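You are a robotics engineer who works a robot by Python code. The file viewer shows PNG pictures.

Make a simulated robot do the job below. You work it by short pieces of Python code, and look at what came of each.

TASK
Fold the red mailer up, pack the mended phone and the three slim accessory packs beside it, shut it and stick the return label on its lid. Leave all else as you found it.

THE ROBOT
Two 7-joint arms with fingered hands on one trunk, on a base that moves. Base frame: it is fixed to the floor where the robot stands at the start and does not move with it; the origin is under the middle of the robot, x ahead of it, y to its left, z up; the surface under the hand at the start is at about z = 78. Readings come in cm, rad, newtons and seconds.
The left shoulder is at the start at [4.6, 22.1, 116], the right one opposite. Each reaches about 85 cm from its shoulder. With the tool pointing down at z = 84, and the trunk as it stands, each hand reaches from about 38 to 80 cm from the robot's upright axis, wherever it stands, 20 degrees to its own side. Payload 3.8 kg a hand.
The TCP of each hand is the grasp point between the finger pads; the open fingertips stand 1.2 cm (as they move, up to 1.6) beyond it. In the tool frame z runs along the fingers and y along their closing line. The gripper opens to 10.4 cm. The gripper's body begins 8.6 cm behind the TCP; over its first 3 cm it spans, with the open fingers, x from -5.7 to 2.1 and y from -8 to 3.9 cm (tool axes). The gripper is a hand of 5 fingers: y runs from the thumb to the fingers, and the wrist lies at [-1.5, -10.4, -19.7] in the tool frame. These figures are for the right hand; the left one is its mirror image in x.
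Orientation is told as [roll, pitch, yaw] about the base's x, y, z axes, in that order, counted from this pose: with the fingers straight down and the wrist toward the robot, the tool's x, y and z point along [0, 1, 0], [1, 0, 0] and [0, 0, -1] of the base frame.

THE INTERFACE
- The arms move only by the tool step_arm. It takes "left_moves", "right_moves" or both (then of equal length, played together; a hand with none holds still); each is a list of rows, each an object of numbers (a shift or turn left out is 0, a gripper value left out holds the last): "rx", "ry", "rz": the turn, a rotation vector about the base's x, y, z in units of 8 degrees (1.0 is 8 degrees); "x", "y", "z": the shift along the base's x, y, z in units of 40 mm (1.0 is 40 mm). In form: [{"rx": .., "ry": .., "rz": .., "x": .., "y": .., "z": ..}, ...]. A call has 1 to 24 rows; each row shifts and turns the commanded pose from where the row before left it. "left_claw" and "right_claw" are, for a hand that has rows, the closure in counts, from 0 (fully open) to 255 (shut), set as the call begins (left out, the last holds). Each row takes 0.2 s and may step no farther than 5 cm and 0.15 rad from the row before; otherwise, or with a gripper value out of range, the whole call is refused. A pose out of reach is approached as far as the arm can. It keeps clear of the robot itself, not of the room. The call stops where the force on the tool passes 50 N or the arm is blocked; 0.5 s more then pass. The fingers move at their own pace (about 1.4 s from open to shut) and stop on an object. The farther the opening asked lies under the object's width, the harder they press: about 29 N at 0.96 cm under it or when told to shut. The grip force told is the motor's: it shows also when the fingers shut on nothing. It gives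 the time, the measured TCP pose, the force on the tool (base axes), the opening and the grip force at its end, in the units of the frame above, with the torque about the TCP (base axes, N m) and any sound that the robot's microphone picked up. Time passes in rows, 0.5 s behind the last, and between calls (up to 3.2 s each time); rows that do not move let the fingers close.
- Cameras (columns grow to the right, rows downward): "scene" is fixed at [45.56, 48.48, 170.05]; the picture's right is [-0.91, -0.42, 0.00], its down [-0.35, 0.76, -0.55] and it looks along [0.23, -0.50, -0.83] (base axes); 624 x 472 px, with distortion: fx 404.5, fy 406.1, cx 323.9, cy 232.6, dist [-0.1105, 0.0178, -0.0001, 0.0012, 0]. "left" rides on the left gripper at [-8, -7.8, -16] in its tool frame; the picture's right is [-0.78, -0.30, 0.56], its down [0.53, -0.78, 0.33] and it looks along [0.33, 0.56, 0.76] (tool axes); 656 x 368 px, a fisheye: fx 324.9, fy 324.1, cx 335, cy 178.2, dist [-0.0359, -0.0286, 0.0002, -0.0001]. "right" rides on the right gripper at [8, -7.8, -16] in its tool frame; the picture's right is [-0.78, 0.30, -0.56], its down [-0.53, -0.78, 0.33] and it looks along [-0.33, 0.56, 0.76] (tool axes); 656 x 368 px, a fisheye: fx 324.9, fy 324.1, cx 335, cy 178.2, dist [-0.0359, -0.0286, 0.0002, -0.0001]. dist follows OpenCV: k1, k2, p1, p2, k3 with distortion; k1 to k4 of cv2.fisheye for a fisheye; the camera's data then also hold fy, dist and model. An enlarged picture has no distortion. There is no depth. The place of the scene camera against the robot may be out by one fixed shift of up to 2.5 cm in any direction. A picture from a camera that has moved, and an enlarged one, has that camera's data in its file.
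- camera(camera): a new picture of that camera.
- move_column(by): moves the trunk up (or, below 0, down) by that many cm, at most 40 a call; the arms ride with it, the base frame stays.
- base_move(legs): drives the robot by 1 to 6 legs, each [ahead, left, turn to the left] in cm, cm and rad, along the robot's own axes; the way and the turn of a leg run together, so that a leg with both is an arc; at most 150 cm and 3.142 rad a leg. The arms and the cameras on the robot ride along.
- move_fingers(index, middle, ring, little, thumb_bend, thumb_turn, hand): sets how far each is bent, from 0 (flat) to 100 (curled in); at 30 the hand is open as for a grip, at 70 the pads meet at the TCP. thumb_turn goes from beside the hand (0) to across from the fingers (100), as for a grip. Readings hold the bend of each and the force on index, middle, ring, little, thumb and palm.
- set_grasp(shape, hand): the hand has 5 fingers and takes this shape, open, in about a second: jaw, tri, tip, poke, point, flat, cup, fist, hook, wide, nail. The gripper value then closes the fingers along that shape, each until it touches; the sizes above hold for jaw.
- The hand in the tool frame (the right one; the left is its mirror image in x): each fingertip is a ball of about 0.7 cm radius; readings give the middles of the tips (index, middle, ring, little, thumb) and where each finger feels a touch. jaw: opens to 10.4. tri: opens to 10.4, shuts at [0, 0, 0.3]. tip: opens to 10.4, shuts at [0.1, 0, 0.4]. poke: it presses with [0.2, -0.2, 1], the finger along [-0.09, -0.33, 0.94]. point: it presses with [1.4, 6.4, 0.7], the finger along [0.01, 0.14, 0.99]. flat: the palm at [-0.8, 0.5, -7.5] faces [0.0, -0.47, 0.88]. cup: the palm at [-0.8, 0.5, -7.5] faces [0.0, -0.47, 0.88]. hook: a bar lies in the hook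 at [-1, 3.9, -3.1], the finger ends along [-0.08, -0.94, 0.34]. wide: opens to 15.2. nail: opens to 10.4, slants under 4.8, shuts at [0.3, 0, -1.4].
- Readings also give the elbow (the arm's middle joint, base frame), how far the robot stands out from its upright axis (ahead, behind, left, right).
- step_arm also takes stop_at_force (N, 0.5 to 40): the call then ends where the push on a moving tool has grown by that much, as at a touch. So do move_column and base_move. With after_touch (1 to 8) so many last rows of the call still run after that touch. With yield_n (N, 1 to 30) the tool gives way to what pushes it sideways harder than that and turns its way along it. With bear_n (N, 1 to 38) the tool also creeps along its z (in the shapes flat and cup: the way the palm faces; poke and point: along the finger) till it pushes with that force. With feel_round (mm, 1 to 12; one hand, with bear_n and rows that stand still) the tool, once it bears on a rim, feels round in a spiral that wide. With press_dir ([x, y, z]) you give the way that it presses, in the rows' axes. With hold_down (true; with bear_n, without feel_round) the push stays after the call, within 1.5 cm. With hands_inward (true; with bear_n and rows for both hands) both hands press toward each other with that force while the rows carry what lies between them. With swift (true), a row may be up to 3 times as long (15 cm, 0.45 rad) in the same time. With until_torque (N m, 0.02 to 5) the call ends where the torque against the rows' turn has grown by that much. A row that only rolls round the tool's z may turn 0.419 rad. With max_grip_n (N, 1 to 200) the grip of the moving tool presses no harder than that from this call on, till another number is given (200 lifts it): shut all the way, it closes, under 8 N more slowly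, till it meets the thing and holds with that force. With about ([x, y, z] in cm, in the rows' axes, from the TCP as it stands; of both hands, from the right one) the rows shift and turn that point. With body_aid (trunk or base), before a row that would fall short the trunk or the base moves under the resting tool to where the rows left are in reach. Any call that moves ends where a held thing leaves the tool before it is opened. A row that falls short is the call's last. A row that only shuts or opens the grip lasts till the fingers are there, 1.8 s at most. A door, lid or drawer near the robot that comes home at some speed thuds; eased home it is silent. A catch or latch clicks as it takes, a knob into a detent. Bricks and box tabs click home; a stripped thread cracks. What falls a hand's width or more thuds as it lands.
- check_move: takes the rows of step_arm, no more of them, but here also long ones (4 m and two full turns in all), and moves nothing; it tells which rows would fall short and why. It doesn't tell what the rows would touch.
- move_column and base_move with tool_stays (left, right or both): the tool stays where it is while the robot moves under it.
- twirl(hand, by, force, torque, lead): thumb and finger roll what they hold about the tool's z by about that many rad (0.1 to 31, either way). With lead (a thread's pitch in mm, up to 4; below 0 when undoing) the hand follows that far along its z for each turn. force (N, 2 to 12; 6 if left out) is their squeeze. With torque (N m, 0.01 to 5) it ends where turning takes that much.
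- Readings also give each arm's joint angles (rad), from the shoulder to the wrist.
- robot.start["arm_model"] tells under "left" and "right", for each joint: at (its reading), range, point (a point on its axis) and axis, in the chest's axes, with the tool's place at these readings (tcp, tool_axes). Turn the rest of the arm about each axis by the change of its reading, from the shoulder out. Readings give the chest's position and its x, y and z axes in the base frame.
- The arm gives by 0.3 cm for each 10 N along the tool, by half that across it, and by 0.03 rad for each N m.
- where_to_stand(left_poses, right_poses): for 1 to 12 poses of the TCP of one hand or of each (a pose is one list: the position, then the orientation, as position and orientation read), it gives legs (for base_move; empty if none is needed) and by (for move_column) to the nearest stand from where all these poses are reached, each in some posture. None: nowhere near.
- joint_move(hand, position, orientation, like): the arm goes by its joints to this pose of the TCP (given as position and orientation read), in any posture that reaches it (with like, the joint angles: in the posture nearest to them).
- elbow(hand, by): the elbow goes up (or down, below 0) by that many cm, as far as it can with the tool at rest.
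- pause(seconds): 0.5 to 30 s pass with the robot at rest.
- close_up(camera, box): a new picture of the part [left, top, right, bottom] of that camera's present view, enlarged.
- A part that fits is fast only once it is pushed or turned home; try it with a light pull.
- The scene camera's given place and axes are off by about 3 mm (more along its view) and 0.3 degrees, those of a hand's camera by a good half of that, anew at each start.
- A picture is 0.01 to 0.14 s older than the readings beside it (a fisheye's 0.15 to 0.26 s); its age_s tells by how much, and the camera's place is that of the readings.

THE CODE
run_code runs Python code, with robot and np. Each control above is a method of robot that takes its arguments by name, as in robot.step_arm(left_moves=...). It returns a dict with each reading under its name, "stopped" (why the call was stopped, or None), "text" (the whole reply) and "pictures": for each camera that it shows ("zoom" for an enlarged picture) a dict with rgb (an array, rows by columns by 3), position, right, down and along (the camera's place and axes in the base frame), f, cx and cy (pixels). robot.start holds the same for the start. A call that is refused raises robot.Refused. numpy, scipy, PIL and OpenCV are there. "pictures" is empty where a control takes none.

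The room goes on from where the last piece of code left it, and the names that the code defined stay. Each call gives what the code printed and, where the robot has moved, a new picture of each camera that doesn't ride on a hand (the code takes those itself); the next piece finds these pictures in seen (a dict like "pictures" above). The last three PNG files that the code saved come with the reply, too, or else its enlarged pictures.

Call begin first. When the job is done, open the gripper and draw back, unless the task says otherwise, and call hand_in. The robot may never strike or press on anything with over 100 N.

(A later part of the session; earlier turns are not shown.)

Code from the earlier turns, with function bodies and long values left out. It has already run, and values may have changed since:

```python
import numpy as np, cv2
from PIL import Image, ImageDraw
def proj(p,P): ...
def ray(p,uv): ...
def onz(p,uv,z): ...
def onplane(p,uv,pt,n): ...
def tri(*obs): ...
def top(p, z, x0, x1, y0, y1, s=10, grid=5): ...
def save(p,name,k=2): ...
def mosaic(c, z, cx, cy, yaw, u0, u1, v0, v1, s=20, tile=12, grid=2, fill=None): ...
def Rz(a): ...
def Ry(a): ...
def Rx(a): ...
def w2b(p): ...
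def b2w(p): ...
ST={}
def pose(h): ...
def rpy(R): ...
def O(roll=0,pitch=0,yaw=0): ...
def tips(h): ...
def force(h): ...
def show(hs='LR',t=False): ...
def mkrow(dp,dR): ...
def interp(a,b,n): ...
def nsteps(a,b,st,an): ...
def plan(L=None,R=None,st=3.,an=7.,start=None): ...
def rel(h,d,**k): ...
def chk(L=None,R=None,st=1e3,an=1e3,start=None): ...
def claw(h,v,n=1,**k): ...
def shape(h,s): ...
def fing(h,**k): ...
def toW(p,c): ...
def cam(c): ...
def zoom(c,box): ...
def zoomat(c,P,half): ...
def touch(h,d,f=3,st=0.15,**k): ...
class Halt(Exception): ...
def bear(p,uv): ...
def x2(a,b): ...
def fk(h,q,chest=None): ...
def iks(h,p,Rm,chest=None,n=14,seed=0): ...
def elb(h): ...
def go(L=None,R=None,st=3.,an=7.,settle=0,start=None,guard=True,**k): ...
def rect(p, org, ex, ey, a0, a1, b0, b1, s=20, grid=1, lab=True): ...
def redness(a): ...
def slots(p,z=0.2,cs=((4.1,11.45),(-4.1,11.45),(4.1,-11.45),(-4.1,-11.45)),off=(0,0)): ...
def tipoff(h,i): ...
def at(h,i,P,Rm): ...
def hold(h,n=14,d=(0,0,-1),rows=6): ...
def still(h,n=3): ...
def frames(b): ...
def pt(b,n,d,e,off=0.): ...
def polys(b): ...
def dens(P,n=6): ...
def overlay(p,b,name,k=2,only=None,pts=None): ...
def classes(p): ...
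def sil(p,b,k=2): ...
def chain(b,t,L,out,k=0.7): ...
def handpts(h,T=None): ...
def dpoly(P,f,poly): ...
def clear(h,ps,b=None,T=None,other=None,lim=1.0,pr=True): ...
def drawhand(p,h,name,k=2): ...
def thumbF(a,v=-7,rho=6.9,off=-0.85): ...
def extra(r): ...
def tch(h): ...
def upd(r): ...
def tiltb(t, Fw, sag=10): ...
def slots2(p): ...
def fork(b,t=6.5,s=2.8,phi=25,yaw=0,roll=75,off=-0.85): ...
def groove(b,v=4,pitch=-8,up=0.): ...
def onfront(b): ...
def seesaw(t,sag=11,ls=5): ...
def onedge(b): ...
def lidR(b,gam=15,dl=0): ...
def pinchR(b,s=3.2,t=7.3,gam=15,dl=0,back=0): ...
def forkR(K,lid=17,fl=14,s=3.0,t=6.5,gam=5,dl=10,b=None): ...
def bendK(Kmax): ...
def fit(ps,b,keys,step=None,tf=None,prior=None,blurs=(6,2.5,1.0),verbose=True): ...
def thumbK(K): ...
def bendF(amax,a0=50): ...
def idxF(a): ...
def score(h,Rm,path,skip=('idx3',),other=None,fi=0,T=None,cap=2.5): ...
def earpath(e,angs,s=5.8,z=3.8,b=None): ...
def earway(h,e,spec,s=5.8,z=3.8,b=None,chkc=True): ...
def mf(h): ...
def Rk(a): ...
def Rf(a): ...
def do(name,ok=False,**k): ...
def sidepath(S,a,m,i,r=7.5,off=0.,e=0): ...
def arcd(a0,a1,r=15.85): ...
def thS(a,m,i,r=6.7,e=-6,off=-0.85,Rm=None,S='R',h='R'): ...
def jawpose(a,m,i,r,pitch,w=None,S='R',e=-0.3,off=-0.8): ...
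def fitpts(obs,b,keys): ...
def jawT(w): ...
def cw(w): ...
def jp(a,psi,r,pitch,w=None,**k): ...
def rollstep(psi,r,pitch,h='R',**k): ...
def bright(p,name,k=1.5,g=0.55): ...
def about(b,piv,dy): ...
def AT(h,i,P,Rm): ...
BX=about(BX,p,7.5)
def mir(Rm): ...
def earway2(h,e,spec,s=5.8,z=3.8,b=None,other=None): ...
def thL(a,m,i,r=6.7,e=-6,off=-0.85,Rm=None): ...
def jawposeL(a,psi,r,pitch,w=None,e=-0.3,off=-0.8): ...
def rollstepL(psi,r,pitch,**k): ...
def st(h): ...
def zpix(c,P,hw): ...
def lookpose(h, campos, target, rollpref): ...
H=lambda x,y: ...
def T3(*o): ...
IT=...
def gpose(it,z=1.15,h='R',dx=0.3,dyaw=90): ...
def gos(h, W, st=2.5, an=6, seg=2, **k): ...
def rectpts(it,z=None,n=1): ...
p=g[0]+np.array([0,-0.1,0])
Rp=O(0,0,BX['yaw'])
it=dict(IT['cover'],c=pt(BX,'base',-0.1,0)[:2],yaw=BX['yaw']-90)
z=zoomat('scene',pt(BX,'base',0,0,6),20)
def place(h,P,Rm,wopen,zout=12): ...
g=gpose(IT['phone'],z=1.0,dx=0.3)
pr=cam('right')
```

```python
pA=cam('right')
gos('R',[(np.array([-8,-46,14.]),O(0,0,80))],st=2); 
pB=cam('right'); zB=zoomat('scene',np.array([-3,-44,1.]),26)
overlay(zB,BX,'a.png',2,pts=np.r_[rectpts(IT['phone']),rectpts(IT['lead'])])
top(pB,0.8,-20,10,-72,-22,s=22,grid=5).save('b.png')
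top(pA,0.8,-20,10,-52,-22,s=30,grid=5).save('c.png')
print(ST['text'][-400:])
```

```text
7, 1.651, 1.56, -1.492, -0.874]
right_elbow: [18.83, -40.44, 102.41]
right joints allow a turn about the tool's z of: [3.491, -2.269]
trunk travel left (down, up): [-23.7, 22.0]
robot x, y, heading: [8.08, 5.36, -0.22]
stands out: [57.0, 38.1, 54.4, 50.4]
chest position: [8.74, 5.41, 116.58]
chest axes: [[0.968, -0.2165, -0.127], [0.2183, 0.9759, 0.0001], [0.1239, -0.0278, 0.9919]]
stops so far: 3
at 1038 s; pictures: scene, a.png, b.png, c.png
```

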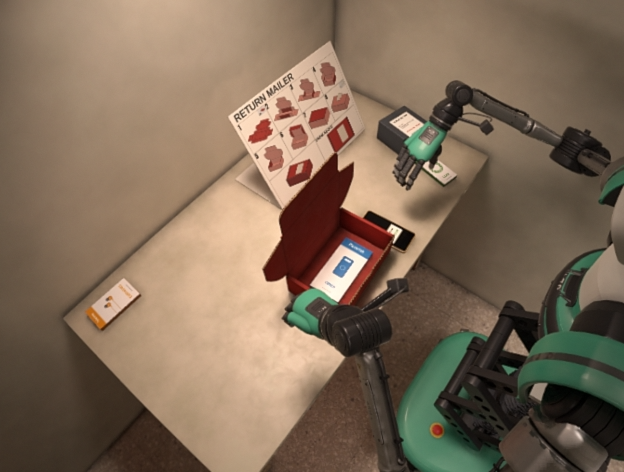

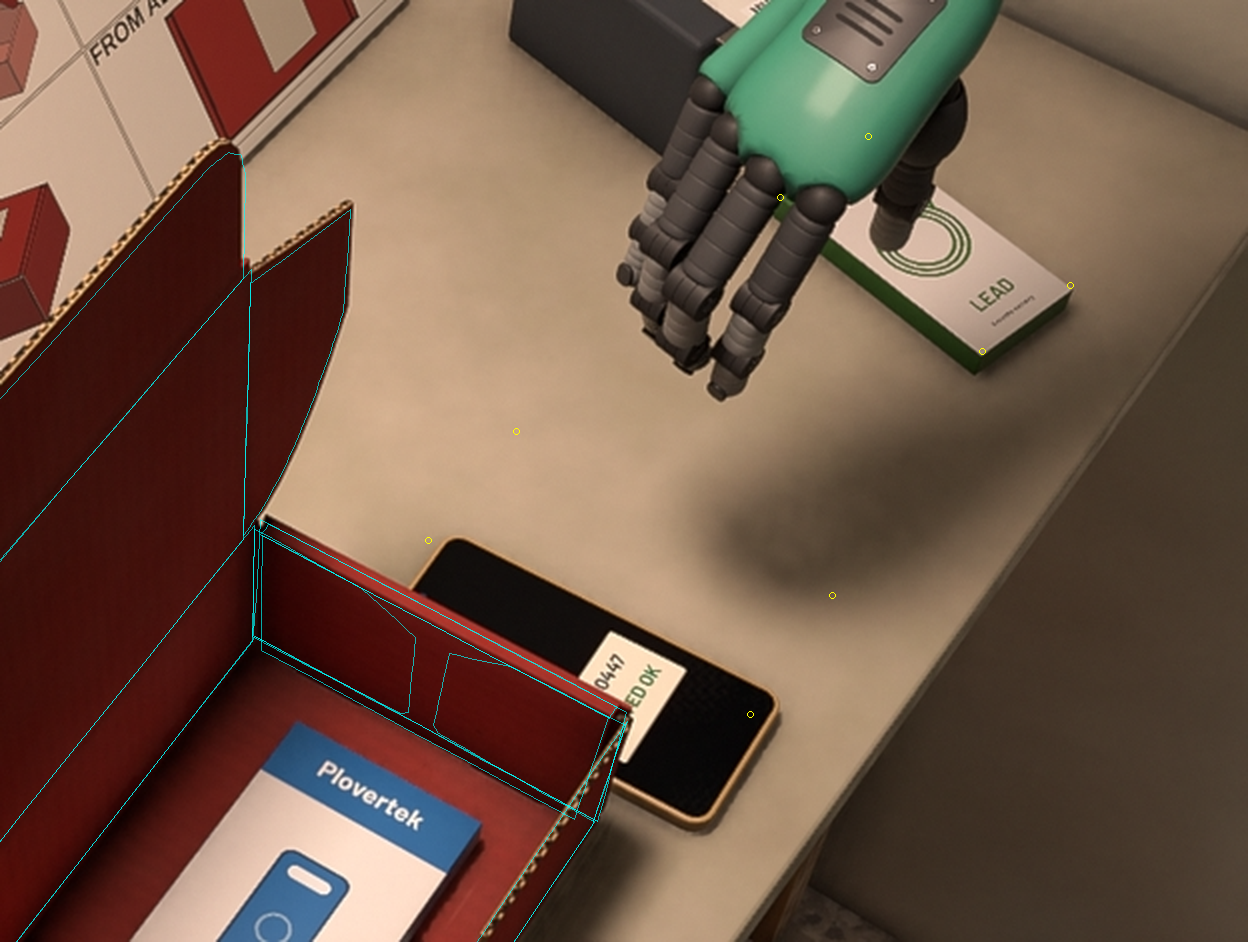

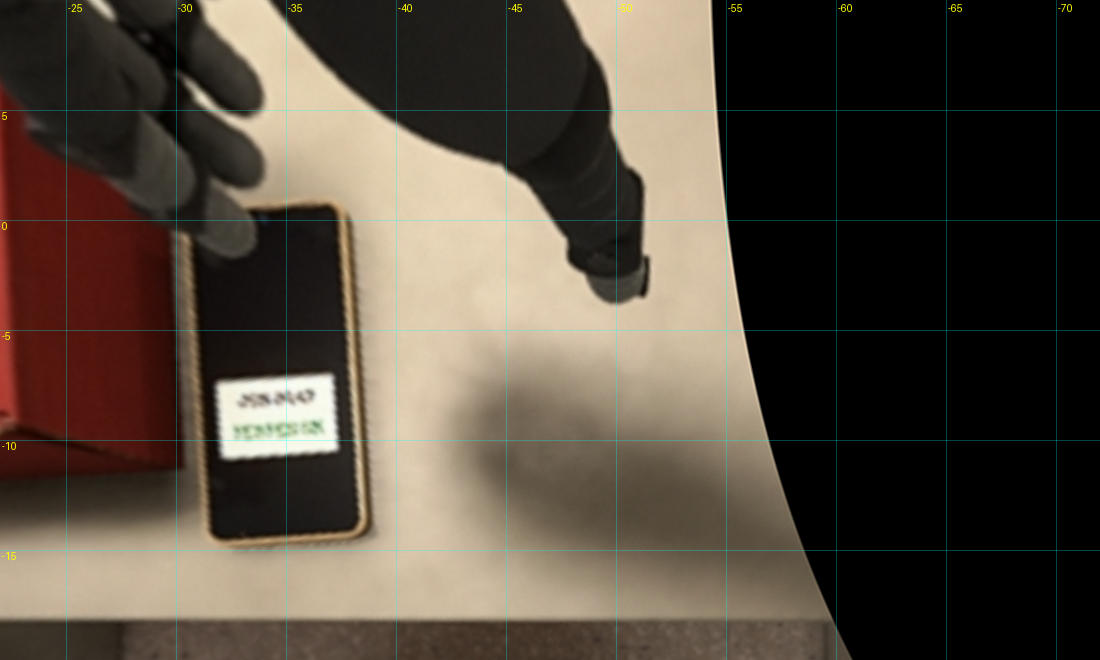

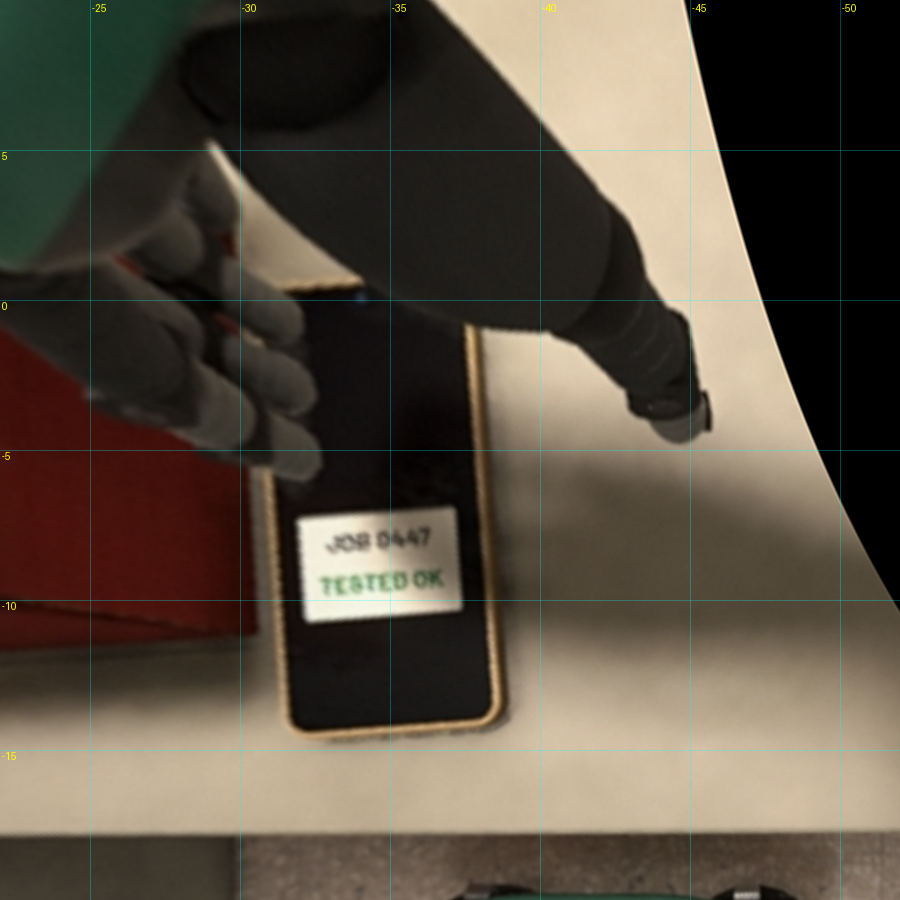

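```python
IT['phone'].update(c=np.array([-6.95,-34.6]),yaw=3.7)
YL=BX['yaw']-90
go(L=[(pt(BX,'base',-3,14,14),O(0,0,-55)),(pt(BX,'base',-1.3,11.8,12),O(0,0,YL)),(pt(BX,'base',-1.3,11.8,4.6),O(0,0,YL))],st=2,an=5)
claw('L',255,8,max_grip_n=14); st('L')
p0,R0=pose('L')
go(L=(p0+np.array([0,4.6,0]),Rz(-1)@R0),st=0.4,an=1.0); st('L')
claw('L',cw(4),5)
BX.update(v=BX['v']+4.6)
go(L=[(pose('L')[0]+np.array([0,0,9]),None),(np.array([-13,7,18.]),O(0,0,-30))],st=2,an=5); show('L')
z3=zoomat('scene',pt(BX,'base',0,-6,6),28); pl=cam('left'); pr=cam('right')
b=fit([z3,pl,pr],BX,['u','v','yaw']); BX.update({k:b[k] for k in ('u','v','yaw')})
overlay(z3,BX,'a.png',1.5,pts=rectpts(IT['phone'])); overlay(pr,BX,'b.png',2,pts=rectpts(IT['phone']))
```

```text
[-6.21 -5.42  4.82] w 0.49 [-0.7  0.2 -0.2] [6.5, 3.9, 2.0, 0.5, 13.2, 0.1]
[-6.13 -1.01  4.82] w 0.52 [ 0.1 -1.4  1.6] [7.5, 4.7, 1.1, 0.0, 12.2, 0.0]
L p [-13.15   7.    17.95] rpy [  0.2   0.1 -30.3] F [ 0.  -0.1  0.2] w 4.14 ff [0.0, 0.0, 0.0, 0.2, 0.0, 0.0] q [ 0.17  1.04  0.22  2.09  1.28 -1.4  -0.12] elb [-50.  22.  24.]
fit 162.3 {'u': -3.37, 'v': -12.16, 'yaw': 6.67}
at 1057 s; pictures: scene, a.png, b.png
```

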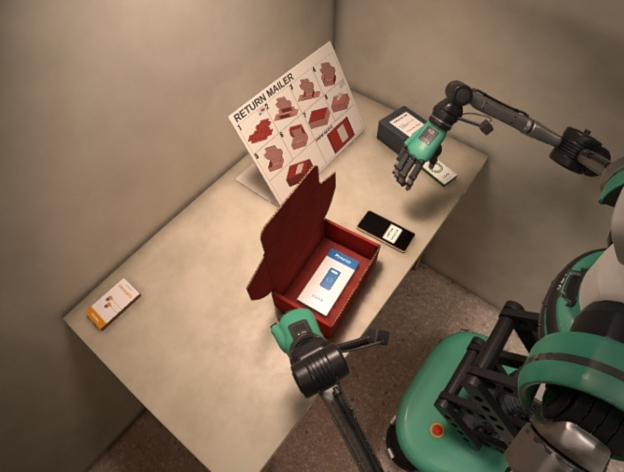

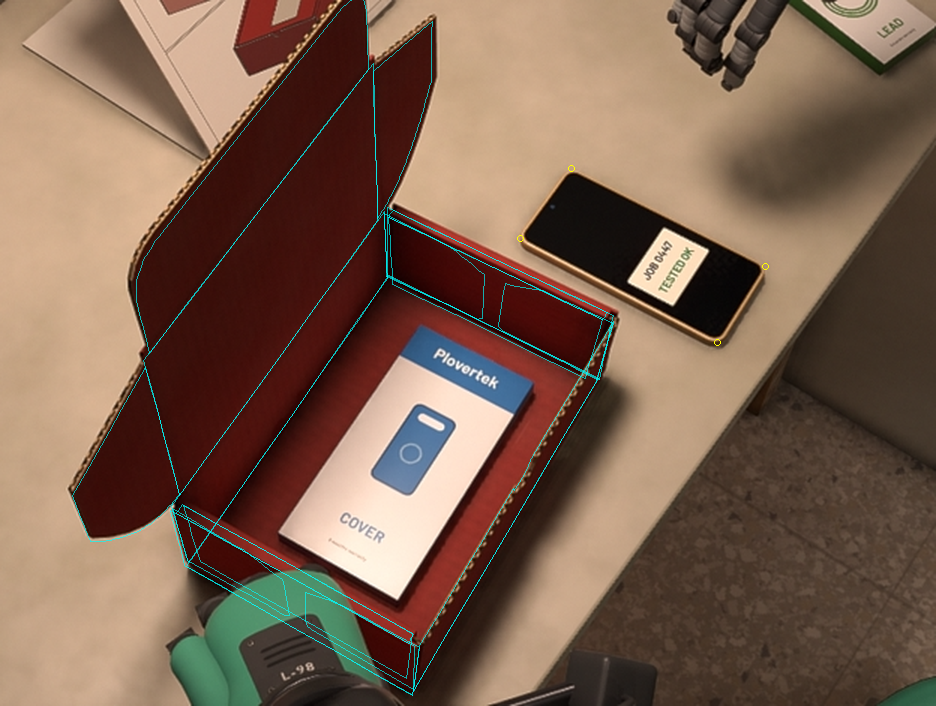

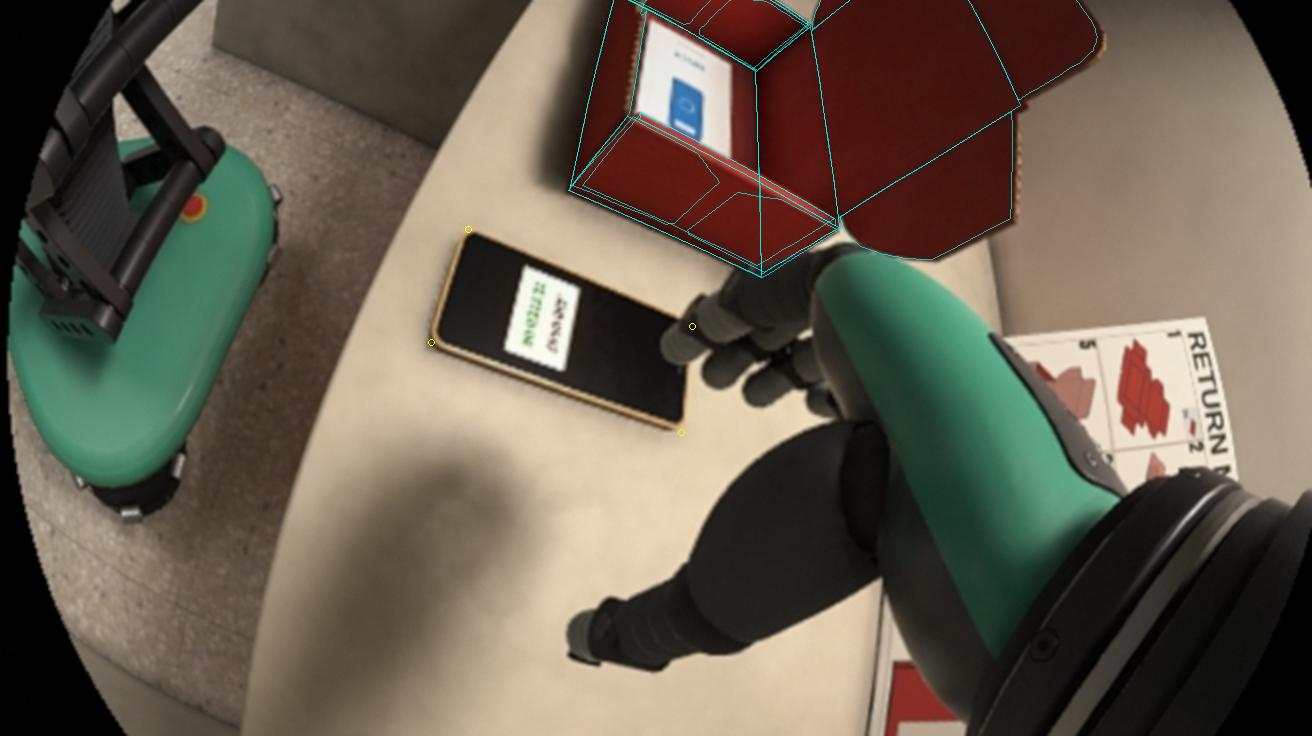

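```python
g=gpose(IT['phone'],z=1.0,dx=0.35); g=(g[0],O(0,-0.7,IT['phone']['yaw']+90))
clear('R',g,BX,lim=2)
gos('R',[(g[0]+np.array([0,0,6]),g[1])],st=2); go(R=(g[0]+np.array([0,0,0.8]),g[1]),st=1.2)
touch('R',[0,0,-1.2],f=2); show('R',True)
claw('R',255,8,max_grip_n=18); st('R'); print(ST['right_touch'],tips('R'))
rel('R',[0,0,1.5],st=0.3); st('R')
pr=cam('right'); save(pr,'b.png',2)
z=zoomat('scene',pose('R')[0],12); save(z,'a.png',1.5)
```

```text
R [ -7.3 -34.6   1. ] table/idx3:-0.03 table/th3:-0 table/mid3:0.12 table/ring3:0.49 table/mid2:1.63 table/idx2:1.73
[step_arm] stopped in row 6 (right hand): touch
  off R [-0.02 -0.05  0.65] 0.1 deg
R p [ -7.39 -34.51   1.1 ] rpy [-0.1 -0.6 93.7] F [ 0.  -0.1  2.2] w 8.56 ff [0.0, 1.6, 0.0, 0.1, 0.4, 0.0] q [ 0.86  0.51 -0.77  1.38  1.41 -1.37 -1.14] elb [-35. -60.  20.]
  bend [37.0, 37.0, 37.0, 37.0, 37.0, 98.0] tips [[-8.31, -29.54, 0.69], [-6.55, -29.4, 0.85], [-4.98, -29.32, 1.22], [-3.44, -29.2, 2.75], [-7.01, -39.51, 0.73]]
[ -7.5  -34.6    1.14] w 6.66 [-1.  -1.2  1.3] [9.9, 4.5, 2.3, 0.1, 18.7, 0.0]
[[0.58, 3.69, 0.41], [-1.09, 3.72, 0.4], [-2.73, 3.74, 0.44], None, [0.1, -3.69, 0.35]] [[ -8.38 -30.52   0.69]
 [ -6.65 -30.32   0.75]
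 [ -5.09 -30.29   1.19]
 [ -3.52 -30.59   2.33]
 [ -7.24 -38.66   0.8 ]]
[ -7.3  -34.63   2.74] w 6.64 [-0.9  0.4 -1.9] [10.5, 4.6, 1.1, 0.0, 16.1, 0.0]
at 1066 s; pictures: scene, b.png, a.png
```

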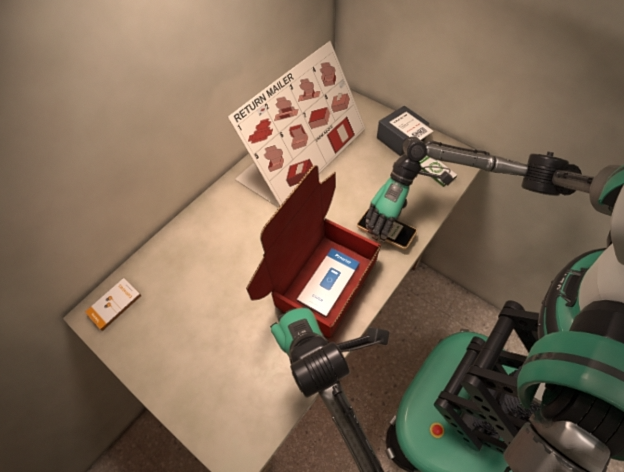

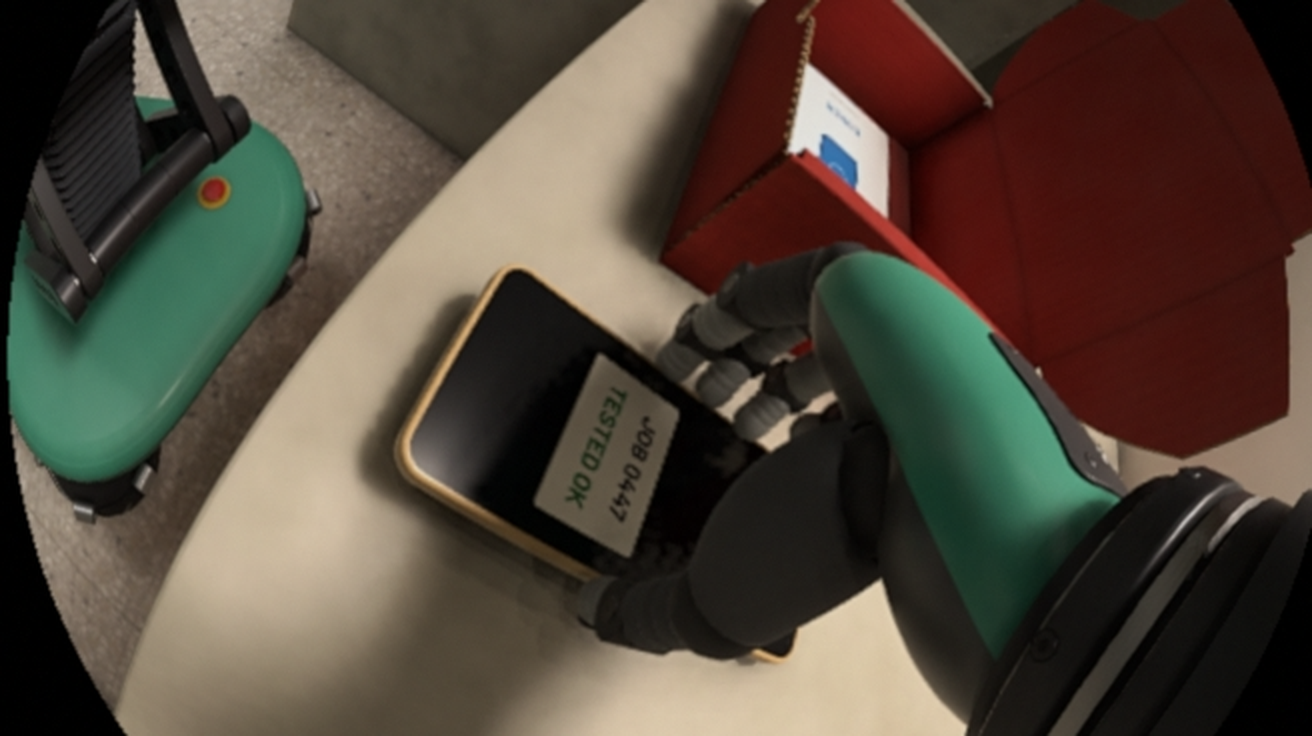

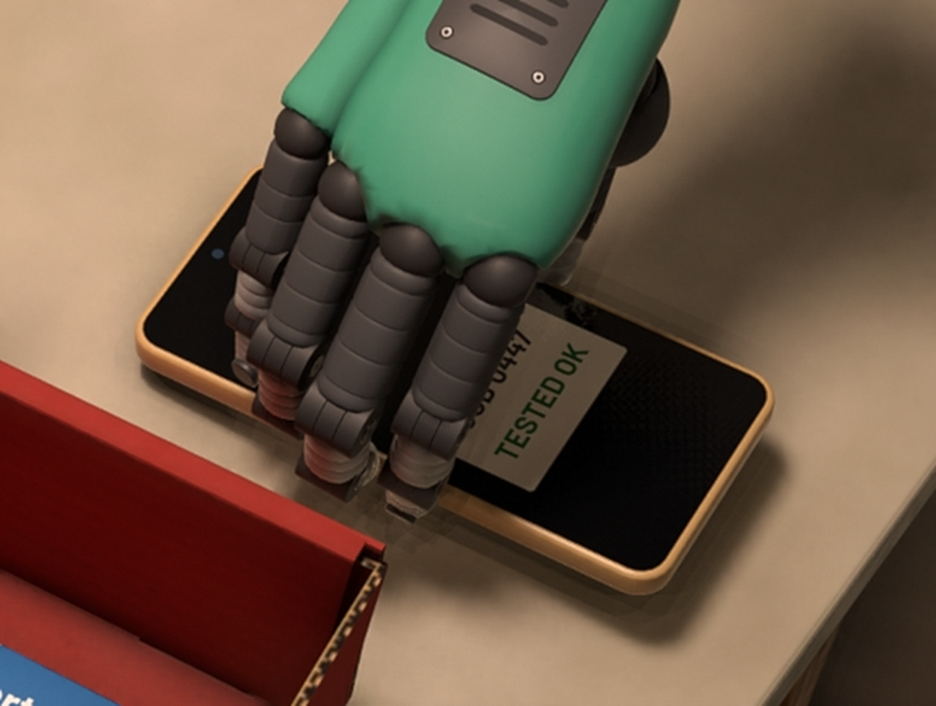

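```python
box=[180,120,400,340]
z1=zoom('right',box); t1=ST['right_touch']
do('pause',seconds=8); z2=zoom('right',box); st('R'); print(t1,ST['right_touch'],ST.get('right_mean force'))
g1=cv2.cvtColor(z1['rgb'],cv2.COLOR_RGB2GRAY).astype(np.float32); g2=cv2.cvtColor(z2['rgb'],cv2.COLOR_RGB2GRAY).astype(np.float32)
print(g1.shape,cv2.phaseCorrelate(g1[170:480,260:480],g2[170:480,260:480]),cv2.phaseCorrelate(g1[230:420,30:220],g2[230:420,30:220]))
Image.fromarray(np.concatenate([z1['rgb'],z2['rgb']],1)).save('a.png')
```

```text
[ -7.3  -34.63   2.72] w 6.5 [-0.1  0.1 -1.5] [10.5, 5.5, 2.0, 0.0, 17.9, 0.0]
[[0.54, 3.71, 0.41], [-1.07, 3.71, 0.46], [-2.78, 3.68, 0.68], None, [0.02, -3.55, 0.29]] [[0.65, 3.71, 0.38], [-1.09, 3.72, 0.52], [-2.99, 3.72, 0.74], None, [0.08, -3.63, 0.24]] [0.04, 0.03, -1.77]
(656, 656) ((1.6006295870128753, -0.15298324335657298), 0.9762661603291829) ((1.3801831072291861, -0.0627695079607804), 1.1260726153850555)
at 1074 s; pictures: scene, a.png
```

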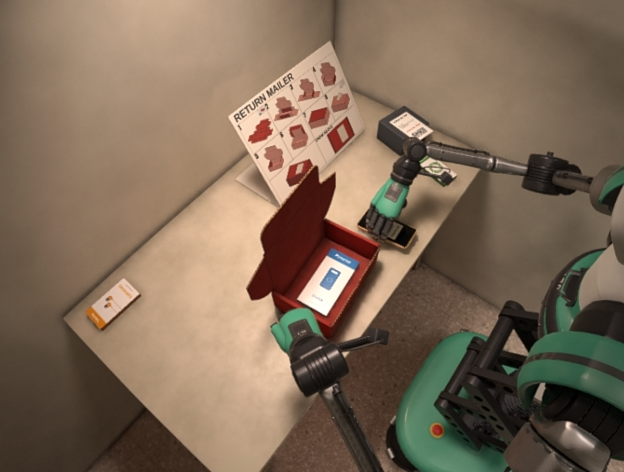

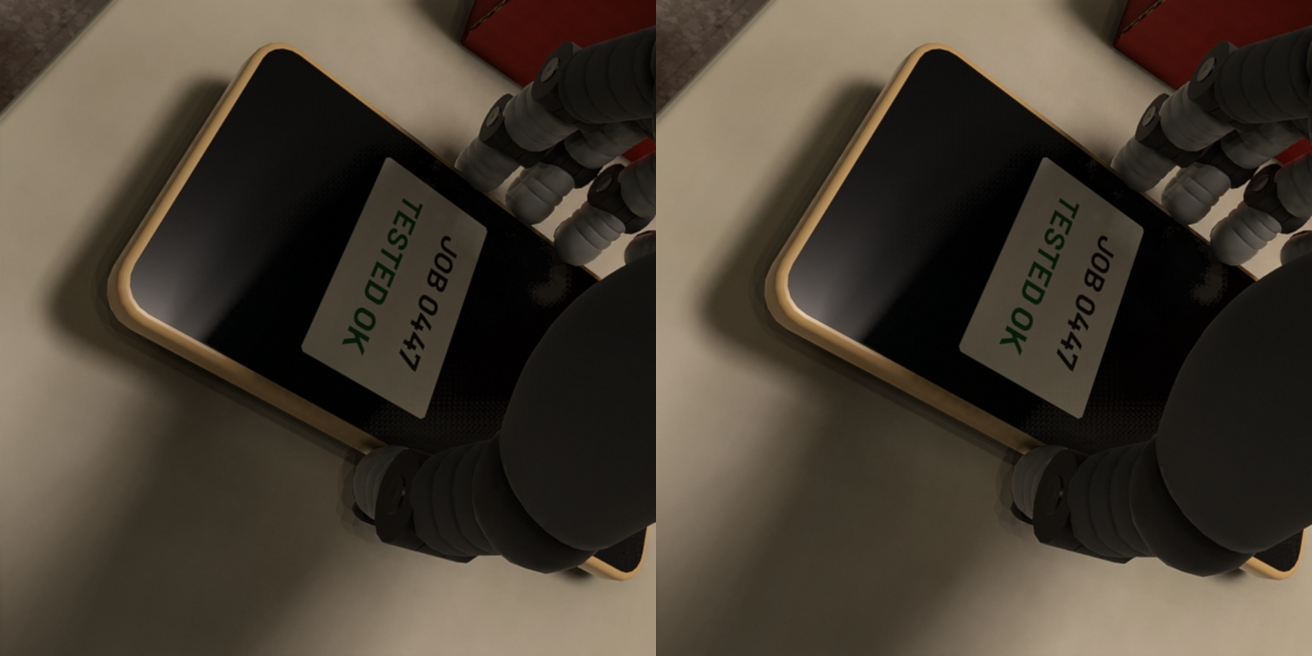

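```python
Rp=O(0,-0.7,BX['yaw'])
gos('R',[(np.array([-6.5,-35.5,2.8]),Rp)],st=1.5,an=5); st('R'); print(ST['right_touch'])
go(R=[(np.array([-4.5,-34,10.5]),Rp),(pt(BX,'base',-0.9,-4,10.4),Rp),(pt(BX,'base',-0.25,0.3,9.5),Rp),(pt(BX,'base',-0.25,0.3,5),Rp)],st=1.5); st('R'); print(ST['right_touch'])
pr=cam('right'); overlay(pr,BX,'b.png',2)
place('R',pt(BX,'base',-0.25,0.3,2.7),Rp,8.3)
pr=cam('right'); overlay(pr,BX,'a.png',2)
```

```text
[ -6.6  -35.49   2.94] w 6.49 [ 0.4 -0.3 -2.4] [10.7, 5.5, 1.8, 0.1, 17.7, 0.0]
[[0.6, 3.75, 0.48], [-1.15, 3.66, 0.52], [-3.04, 3.68, 0.67], None, [-0.01, -3.65, 0.3]]
[ -3.71 -11.89   5.07] w 6.58 [ 0.5  0.4 -0.9] [9.7, 4.5, 1.3, 0.0, 16.5, 0.0]
[[0.57, 3.7, 0.49], [-1.17, 3.78, 0.67], [-3.12, 3.84, 0.83], None, [0.04, -3.51, 0.28]]
[step_arm] stopped in row 2 (right hand): the held thing left the tool; the commanded pose is now the measured one
L p [-13.16   6.96  17.95] rpy [  0.3   0.2 -30.3] F [-0.2  0.3 -0.3] w 4.14 ff [0.0, 0.0, 0.1, 0.0, 0.1, 0.1] q [ 0.18  1.04  0.21  2.09  1.28 -1.4  -0.12] elb [-50.  22.  24.]
R p [ -3.7  -11.92   4.56] rpy [ 0.  -0.3  6.6] F [0.1 0.2 0.1] w 2.51 ff [0.0, 0.1, 0.0, 0.0, 0.0, 0.0] q [ 1.09 -0.03 -1.22  1.28  0.31 -1.36  1.06] elb [-29. -44.  22.]
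Traceback (most recent call last):
  File "code129", line 5, in <module>
    place('R',pt(BX,'base',-0.25,0.3,2.7),Rp,8.3)
    ~~~~~^^^^^^^^^^^^^^^^^^^^^^^^^^^^^^^^^^^^^^^^
  File "code124", line 2, in place
    go(**{h:(P+np.array([0,0,0.8]),Rm)},st=1.2); st(h)
    ~~^^^^^^^^^^^^^^^^^^^^^^^^^^^^^^^^^^^^^^^^^
  File "code13", line 43, in go
    r=do('step_arm',**{HN[h]+'_moves':rows[h][i:i+m] for h in rows},**k);i+=m
  File "code68", line 7, in do
    show(); raise Halt(str(s))
            ^^^^^^^^^^^^^^^^^^
Halt: stopped in row 2 (right hand): the held thing left the tool; the commanded pose is now the measured one
at 1086 s; pictures: scene, b.png
```

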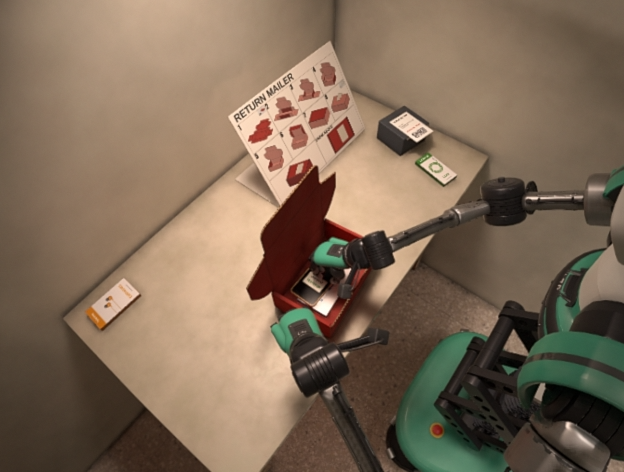

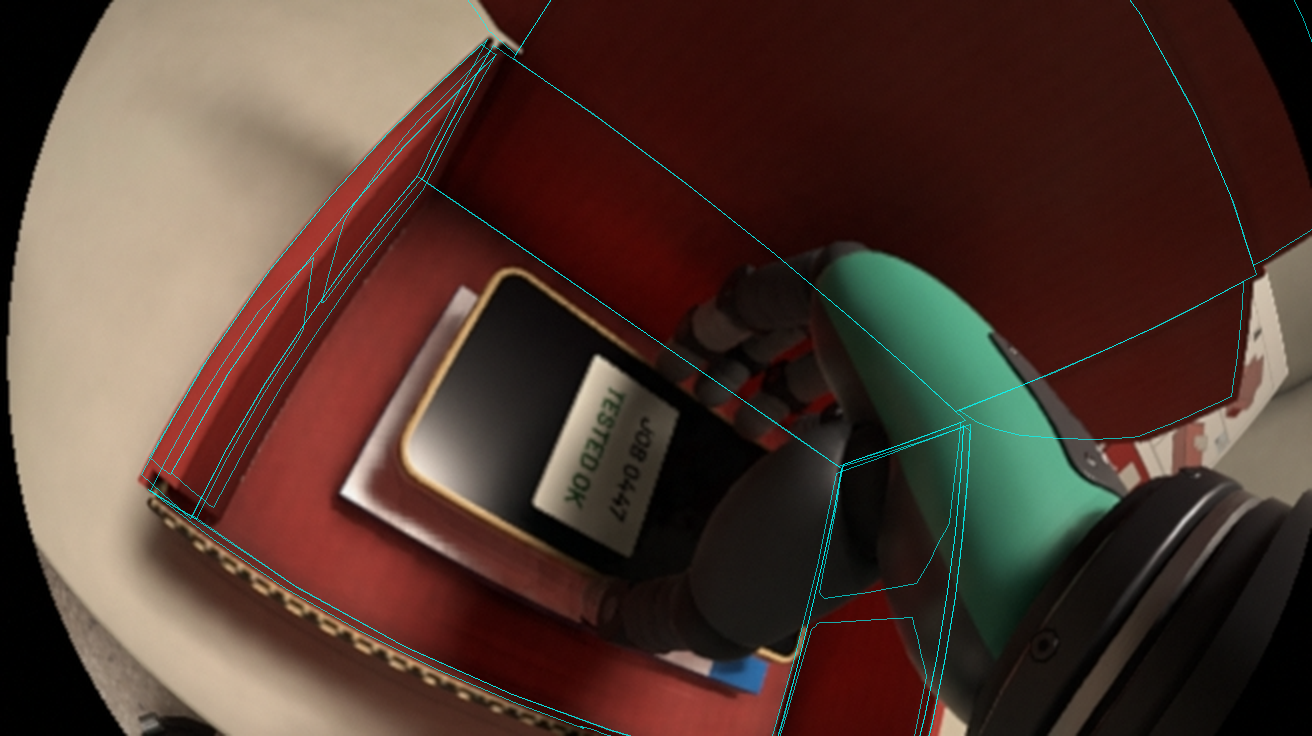

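```python
print(ST['text'][-300:])
go(R=[(pose('R')[0]+np.array([0,0,3]),None),(pt(BX,'base',-2,-5,14),None)],st=1.5,right_claw=cw(5)); claw('R',cw(7.5),2)
pr=cam('right'); overlay(pr,BX,'a.png',2)
z=zoomat('scene',pt(BX,'base',0,0,3),14); bright(z,'b.png',1.8,0.7)
z2=zpix('right',pt(BX,'base',0,1,2),100); bright(z2,'c.png',1.5,0.7)
```

```text
.36, -0.22]
stands out: [60.7, 38.1, 55.2, 32.5]
chest position: [8.76, 5.43, 116.56]
chest axes: [[0.9679, -0.2166, -0.1273], [0.2184, 0.9759, -0.0001], [0.1243, -0.0277, 0.9919]]
stops so far: 3
stopped in row 2 (right hand): the held thing left the tool; the commanded pose is now the measured one
at 1090 s; pictures: scene, a.png, b.png, c.png
```

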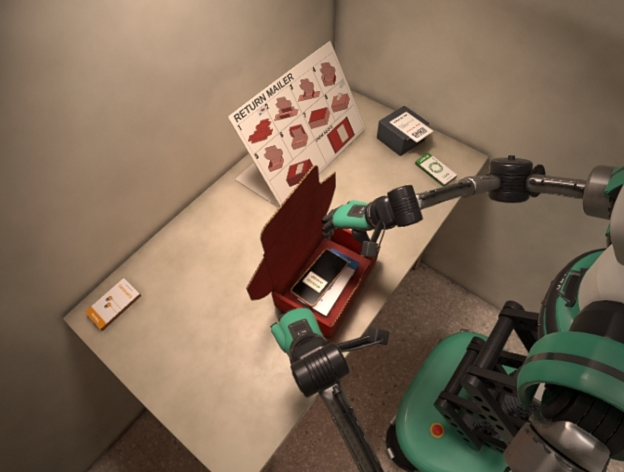

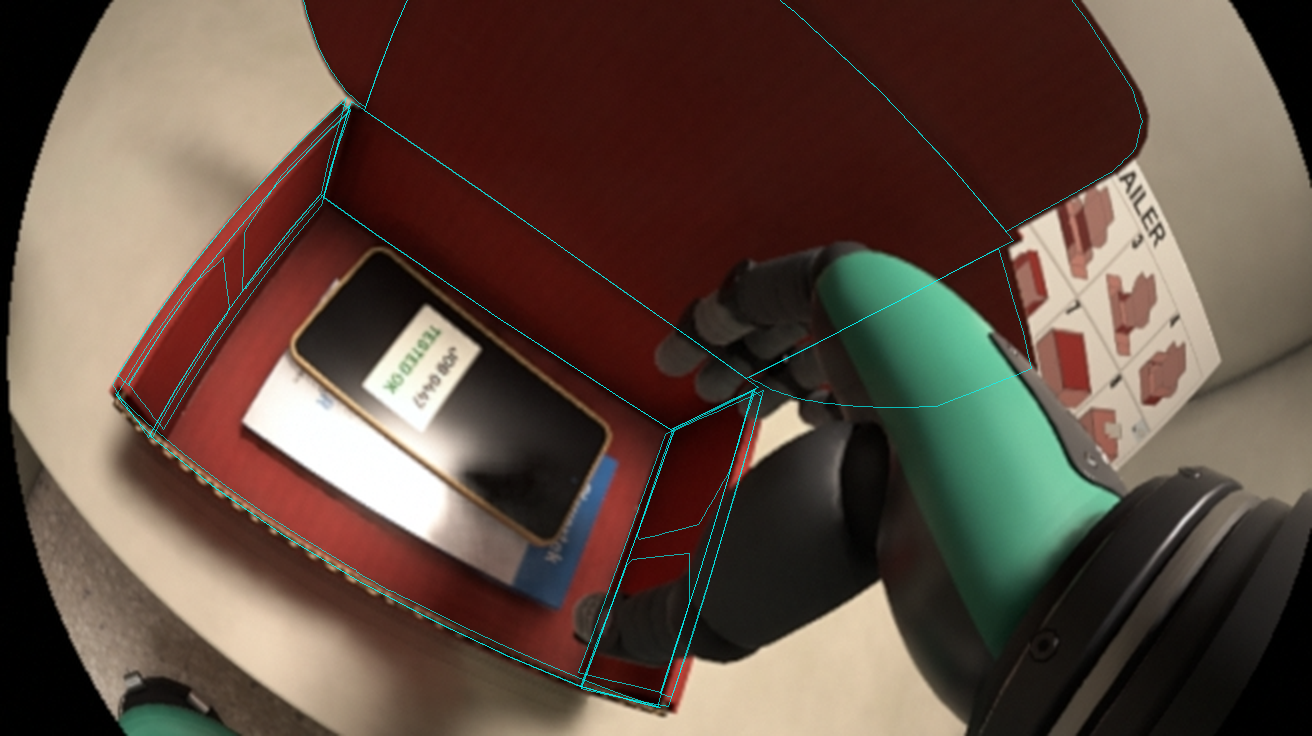

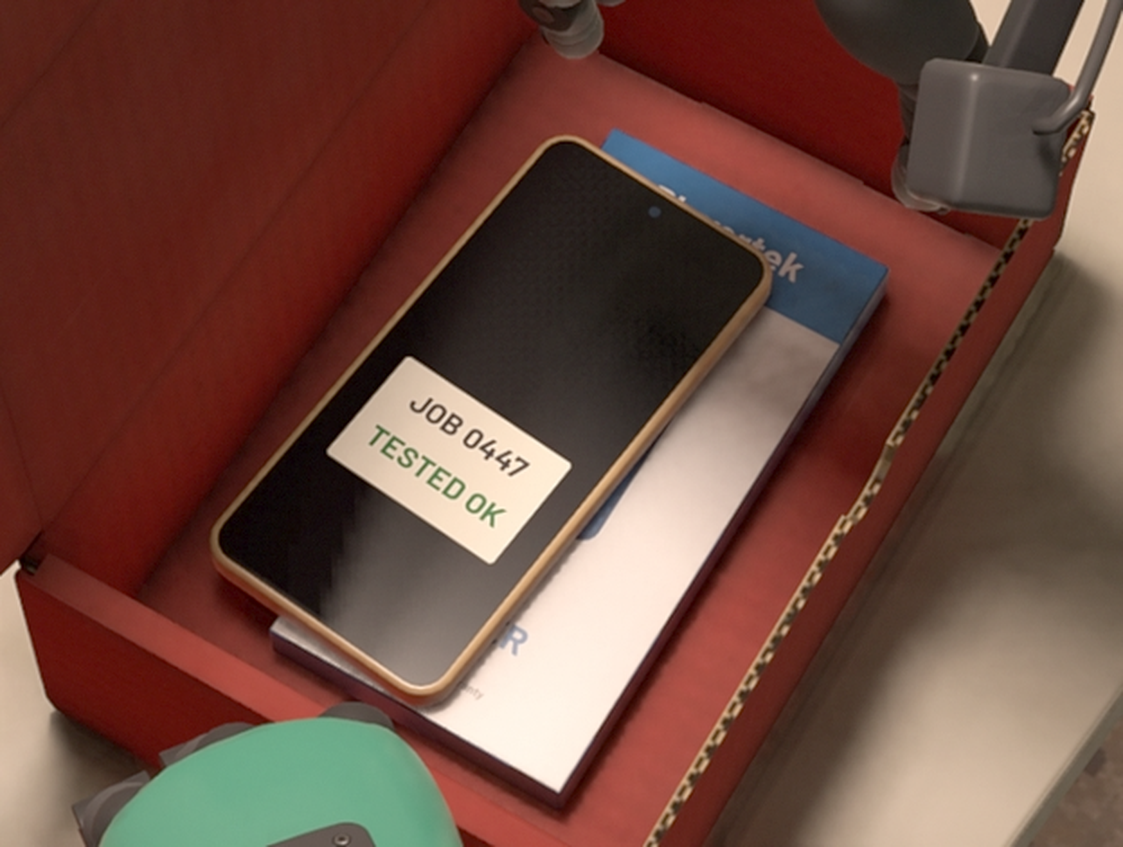

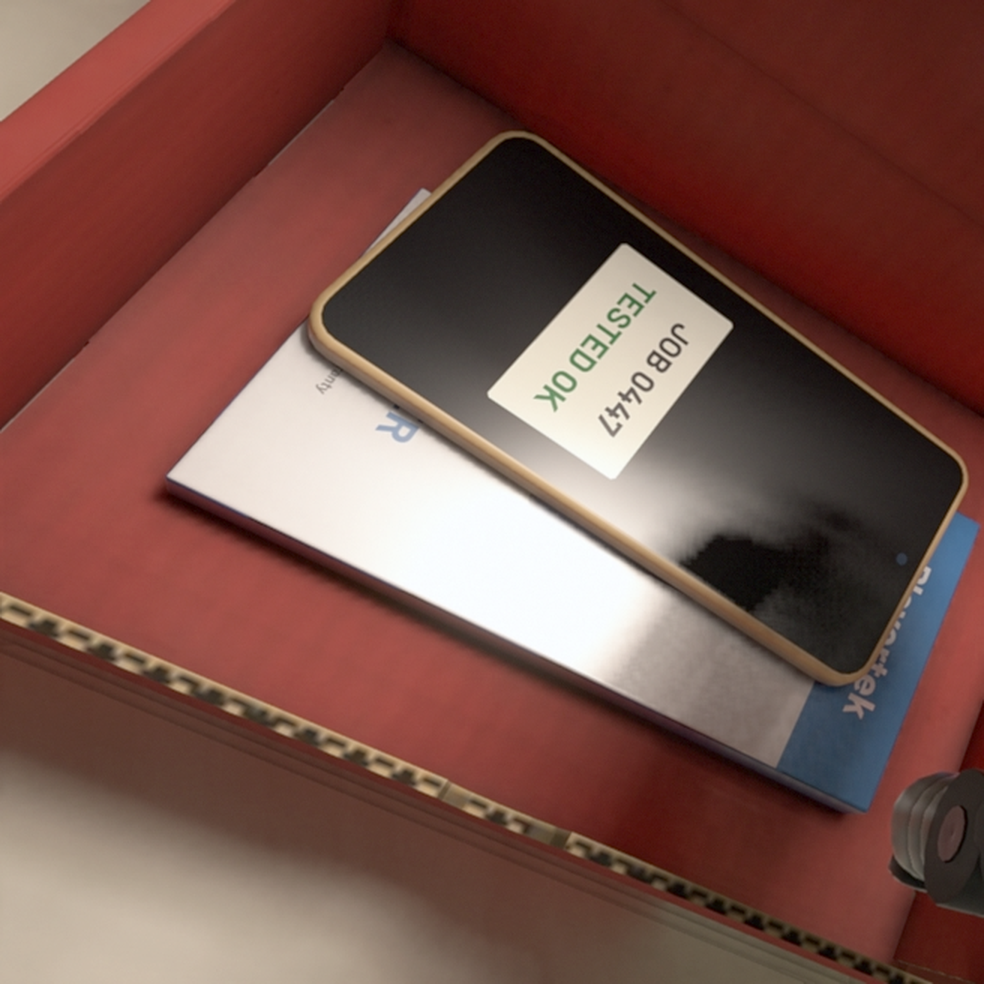

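```python
def tobox(P): return Rz(-BX['yaw'])@(np.asarray(P)-np.array([BX['u'],BX['v'],0]))
S=lambda x,y,k:((x+.5)/k-.5,(y+.5)/k-.5)
for a,b_ in [((410,357),(624,244)),((328,452),(488,394)),((493,563),(613,478)),((571,465),(733,326)),((654,212),(901,559))]:
    pass
for a,b_ in [((410,357),(733,326)),((328,452),(624,244)),((493,563),(488,394)),((571,465),(613,478)),((654,212),(901,559)),((561,794),(167,476)),((886,268),(866,808)),((614,129),(979,524))]:
    X,e=tri((z,S(*a,1.8)),(z2,S(*b_,1.5))); print(tobox(X),e)
g=gpose(IT['lead'],z=1.12,dx=0.3)
gos('R',[(np.array([-8,-30,14.]),O(0,0,30)),(np.array([-9,-50,13.]),O(0,0,70)),(np.array([-9,-61.5,13.]),g[1]),(g[0]+np.array([0,0,5]),g[1])],st=2.5,an=6); show('R',True)
pr=cam('right'); overlay(pr,BX,'b.png',2,pts=rectpts(IT['lead']))
```

```text
[4.45 0.06 2.35] [0.03, 0.03]
[4.79 3.44 2.41] [0.05, 0.05]
[-0.36  3.97  2.44] [0.04, 0.04]
[-0.66  0.63  2.37] [0.04, 0.04]
[ 1.21 -6.93  2.17] [0.03, 0.03]
[-4.66  7.99  1.48] [0.04, 0.04]
[-4.67 -8.93  1.41] [0.02, 0.02]
[ 3.57 -8.94  1.55] [0.02, 0.02]
right elbow [-41.65 -72.5   28.1 ]
R p [ -7.56 -62.5    6.13] rpy [-0.1  0.1 77.2] F [-0.1  0.4  0. ] w 7.42 ff [0.0, 0.1, 0.0, 0.0, 0.1, 0.0] q [ 0.7   0.89 -0.33  1.27  1.56 -1.57 -1.34] elb [-41. -69.  23.]
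  bend [41.0, 41.0, 41.0, 42.0, 42.0, 99.0] tips [[-7.14, -58.06, 5.76], [-5.46, -58.37, 5.74], [-3.92, -58.68, 6.14], [-2.32, -58.88, 7.6], [-8.53, -67.0, 5.82]]
at 1099 s; pictures: scene, b.png
```

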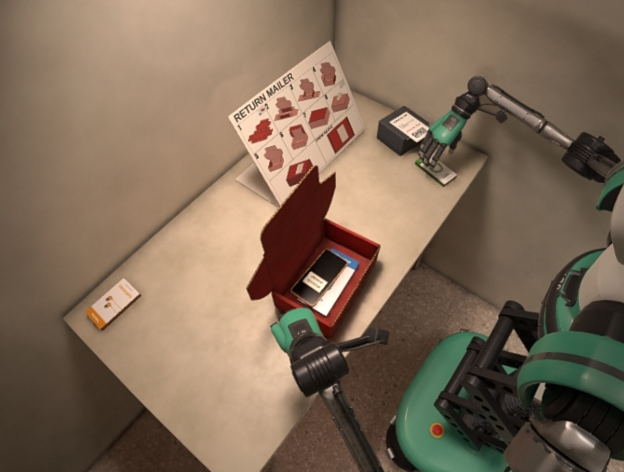

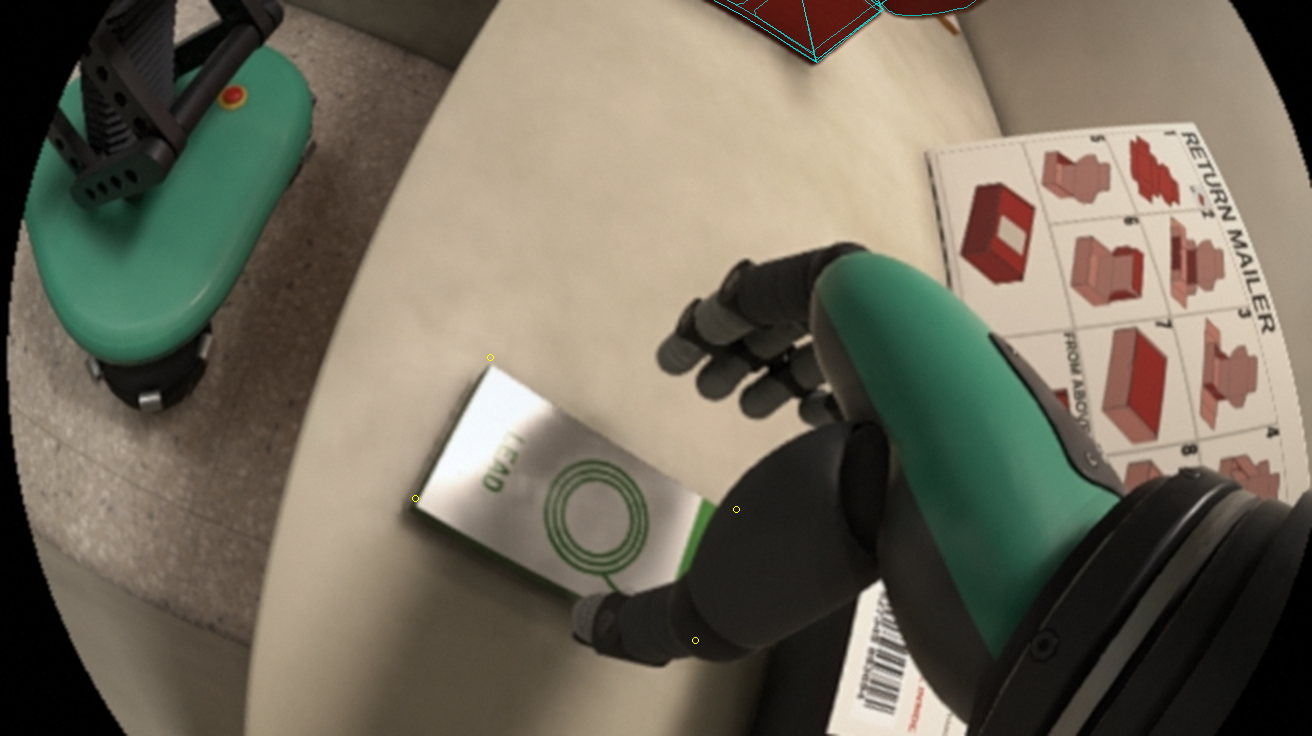

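```python
p=g[0]+np.array([0,-0.15,0])
go(R=(p+np.array([0,0,1.5]),g[1]),st=1.5); go(R=(p,g[1]),st=0.3,stop_at_force=4); show('R')
claw('R',255,6,max_grip_n=12); st('R'); print(ST['right_touch'])
rel('R',[-0.5,1,3],st=0.8); st('R')
Rp=O(0,0,BX['yaw'])
gos('R',[(np.array([-9,-54,8.]),O(0,0,70)),(np.array([-7,-38,11.5]),O(0,0,20)),(pt(BX,'base',-0.7,-6,11.3),Rp),(pt(BX,'base',0.5,0.2,9.5),Rp)],st=2,an=6); st('R')
pr=cam('right'); overlay(pr,BX,'b.png',2)
place('R',pt(BX,'base',0.55,0.2,3.55),Rp,7.0)
pr=cam('right'); overlay(pr,BX,'a.png',2)
```

```text
R p [ -7.54 -63.04   1.25] rpy [-0.2  0.  77.2] F [-0.1  0.2  2.2] w 7.4 ff [0.1, 3.0, 0.0, 0.0, 0.0, 0.0] q [ 0.68  0.83 -0.35  1.16  1.52 -1.51 -1.45] elb [-41. -68.  22.]
[ -7.56 -62.94   1.18] w 5.3 [0.2 0.9 3.2] [7.6, 5.1, 1.5, 0.0, 11.6, 0.0]
[[0.65, 2.97, 0.48], [-1.01, 2.89, 0.6], [-2.69, 2.74, -0.01], None, [0.06, -3.12, 0.33]]
[ -8.14 -61.83   4.08] w 5.26 [ 0.2  0.1 -0.2] [6.4, 4.0, 1.4, 0.0, 11.9, 0.0]
[ -2.92 -11.94   9.61] w 5.27 [ 0.5 -0.4  1. ] [6.3, 4.2, 1.7, 0.0, 12.2, 0.1]
[ -2.71 -11.89   4.48] w 5.27 [ 0.7 -0.4  0.5] [6.5, 4.1, 1.7, 0.0, 12.1, 0.0]
[step_arm] stopped in row 8 (right hand): touch
  off R [ 0.03 -0.05  0.52] 0.0 deg
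[ -2.67 -11.95   3.6 ] w 5.27 [0.3 0.5 1.1] [6.4, 4.3, 1.3, 0.0, 12.0, 0.0]
[ -2.73 -12.01   3.63] w 7.19 [ 0.6 -0.1  1.4] [0.0, 1.7, 0.0, 0.1, 0.1, 0.1]
[ -2.79 -11.94  12.17] w 7.12 [-0.3 -0.3  0.2] [0.1, 0.0, 0.1, 0.1, 0.0, 0.0]
at 1123 s; pictures: scene, b.png, a.png
```

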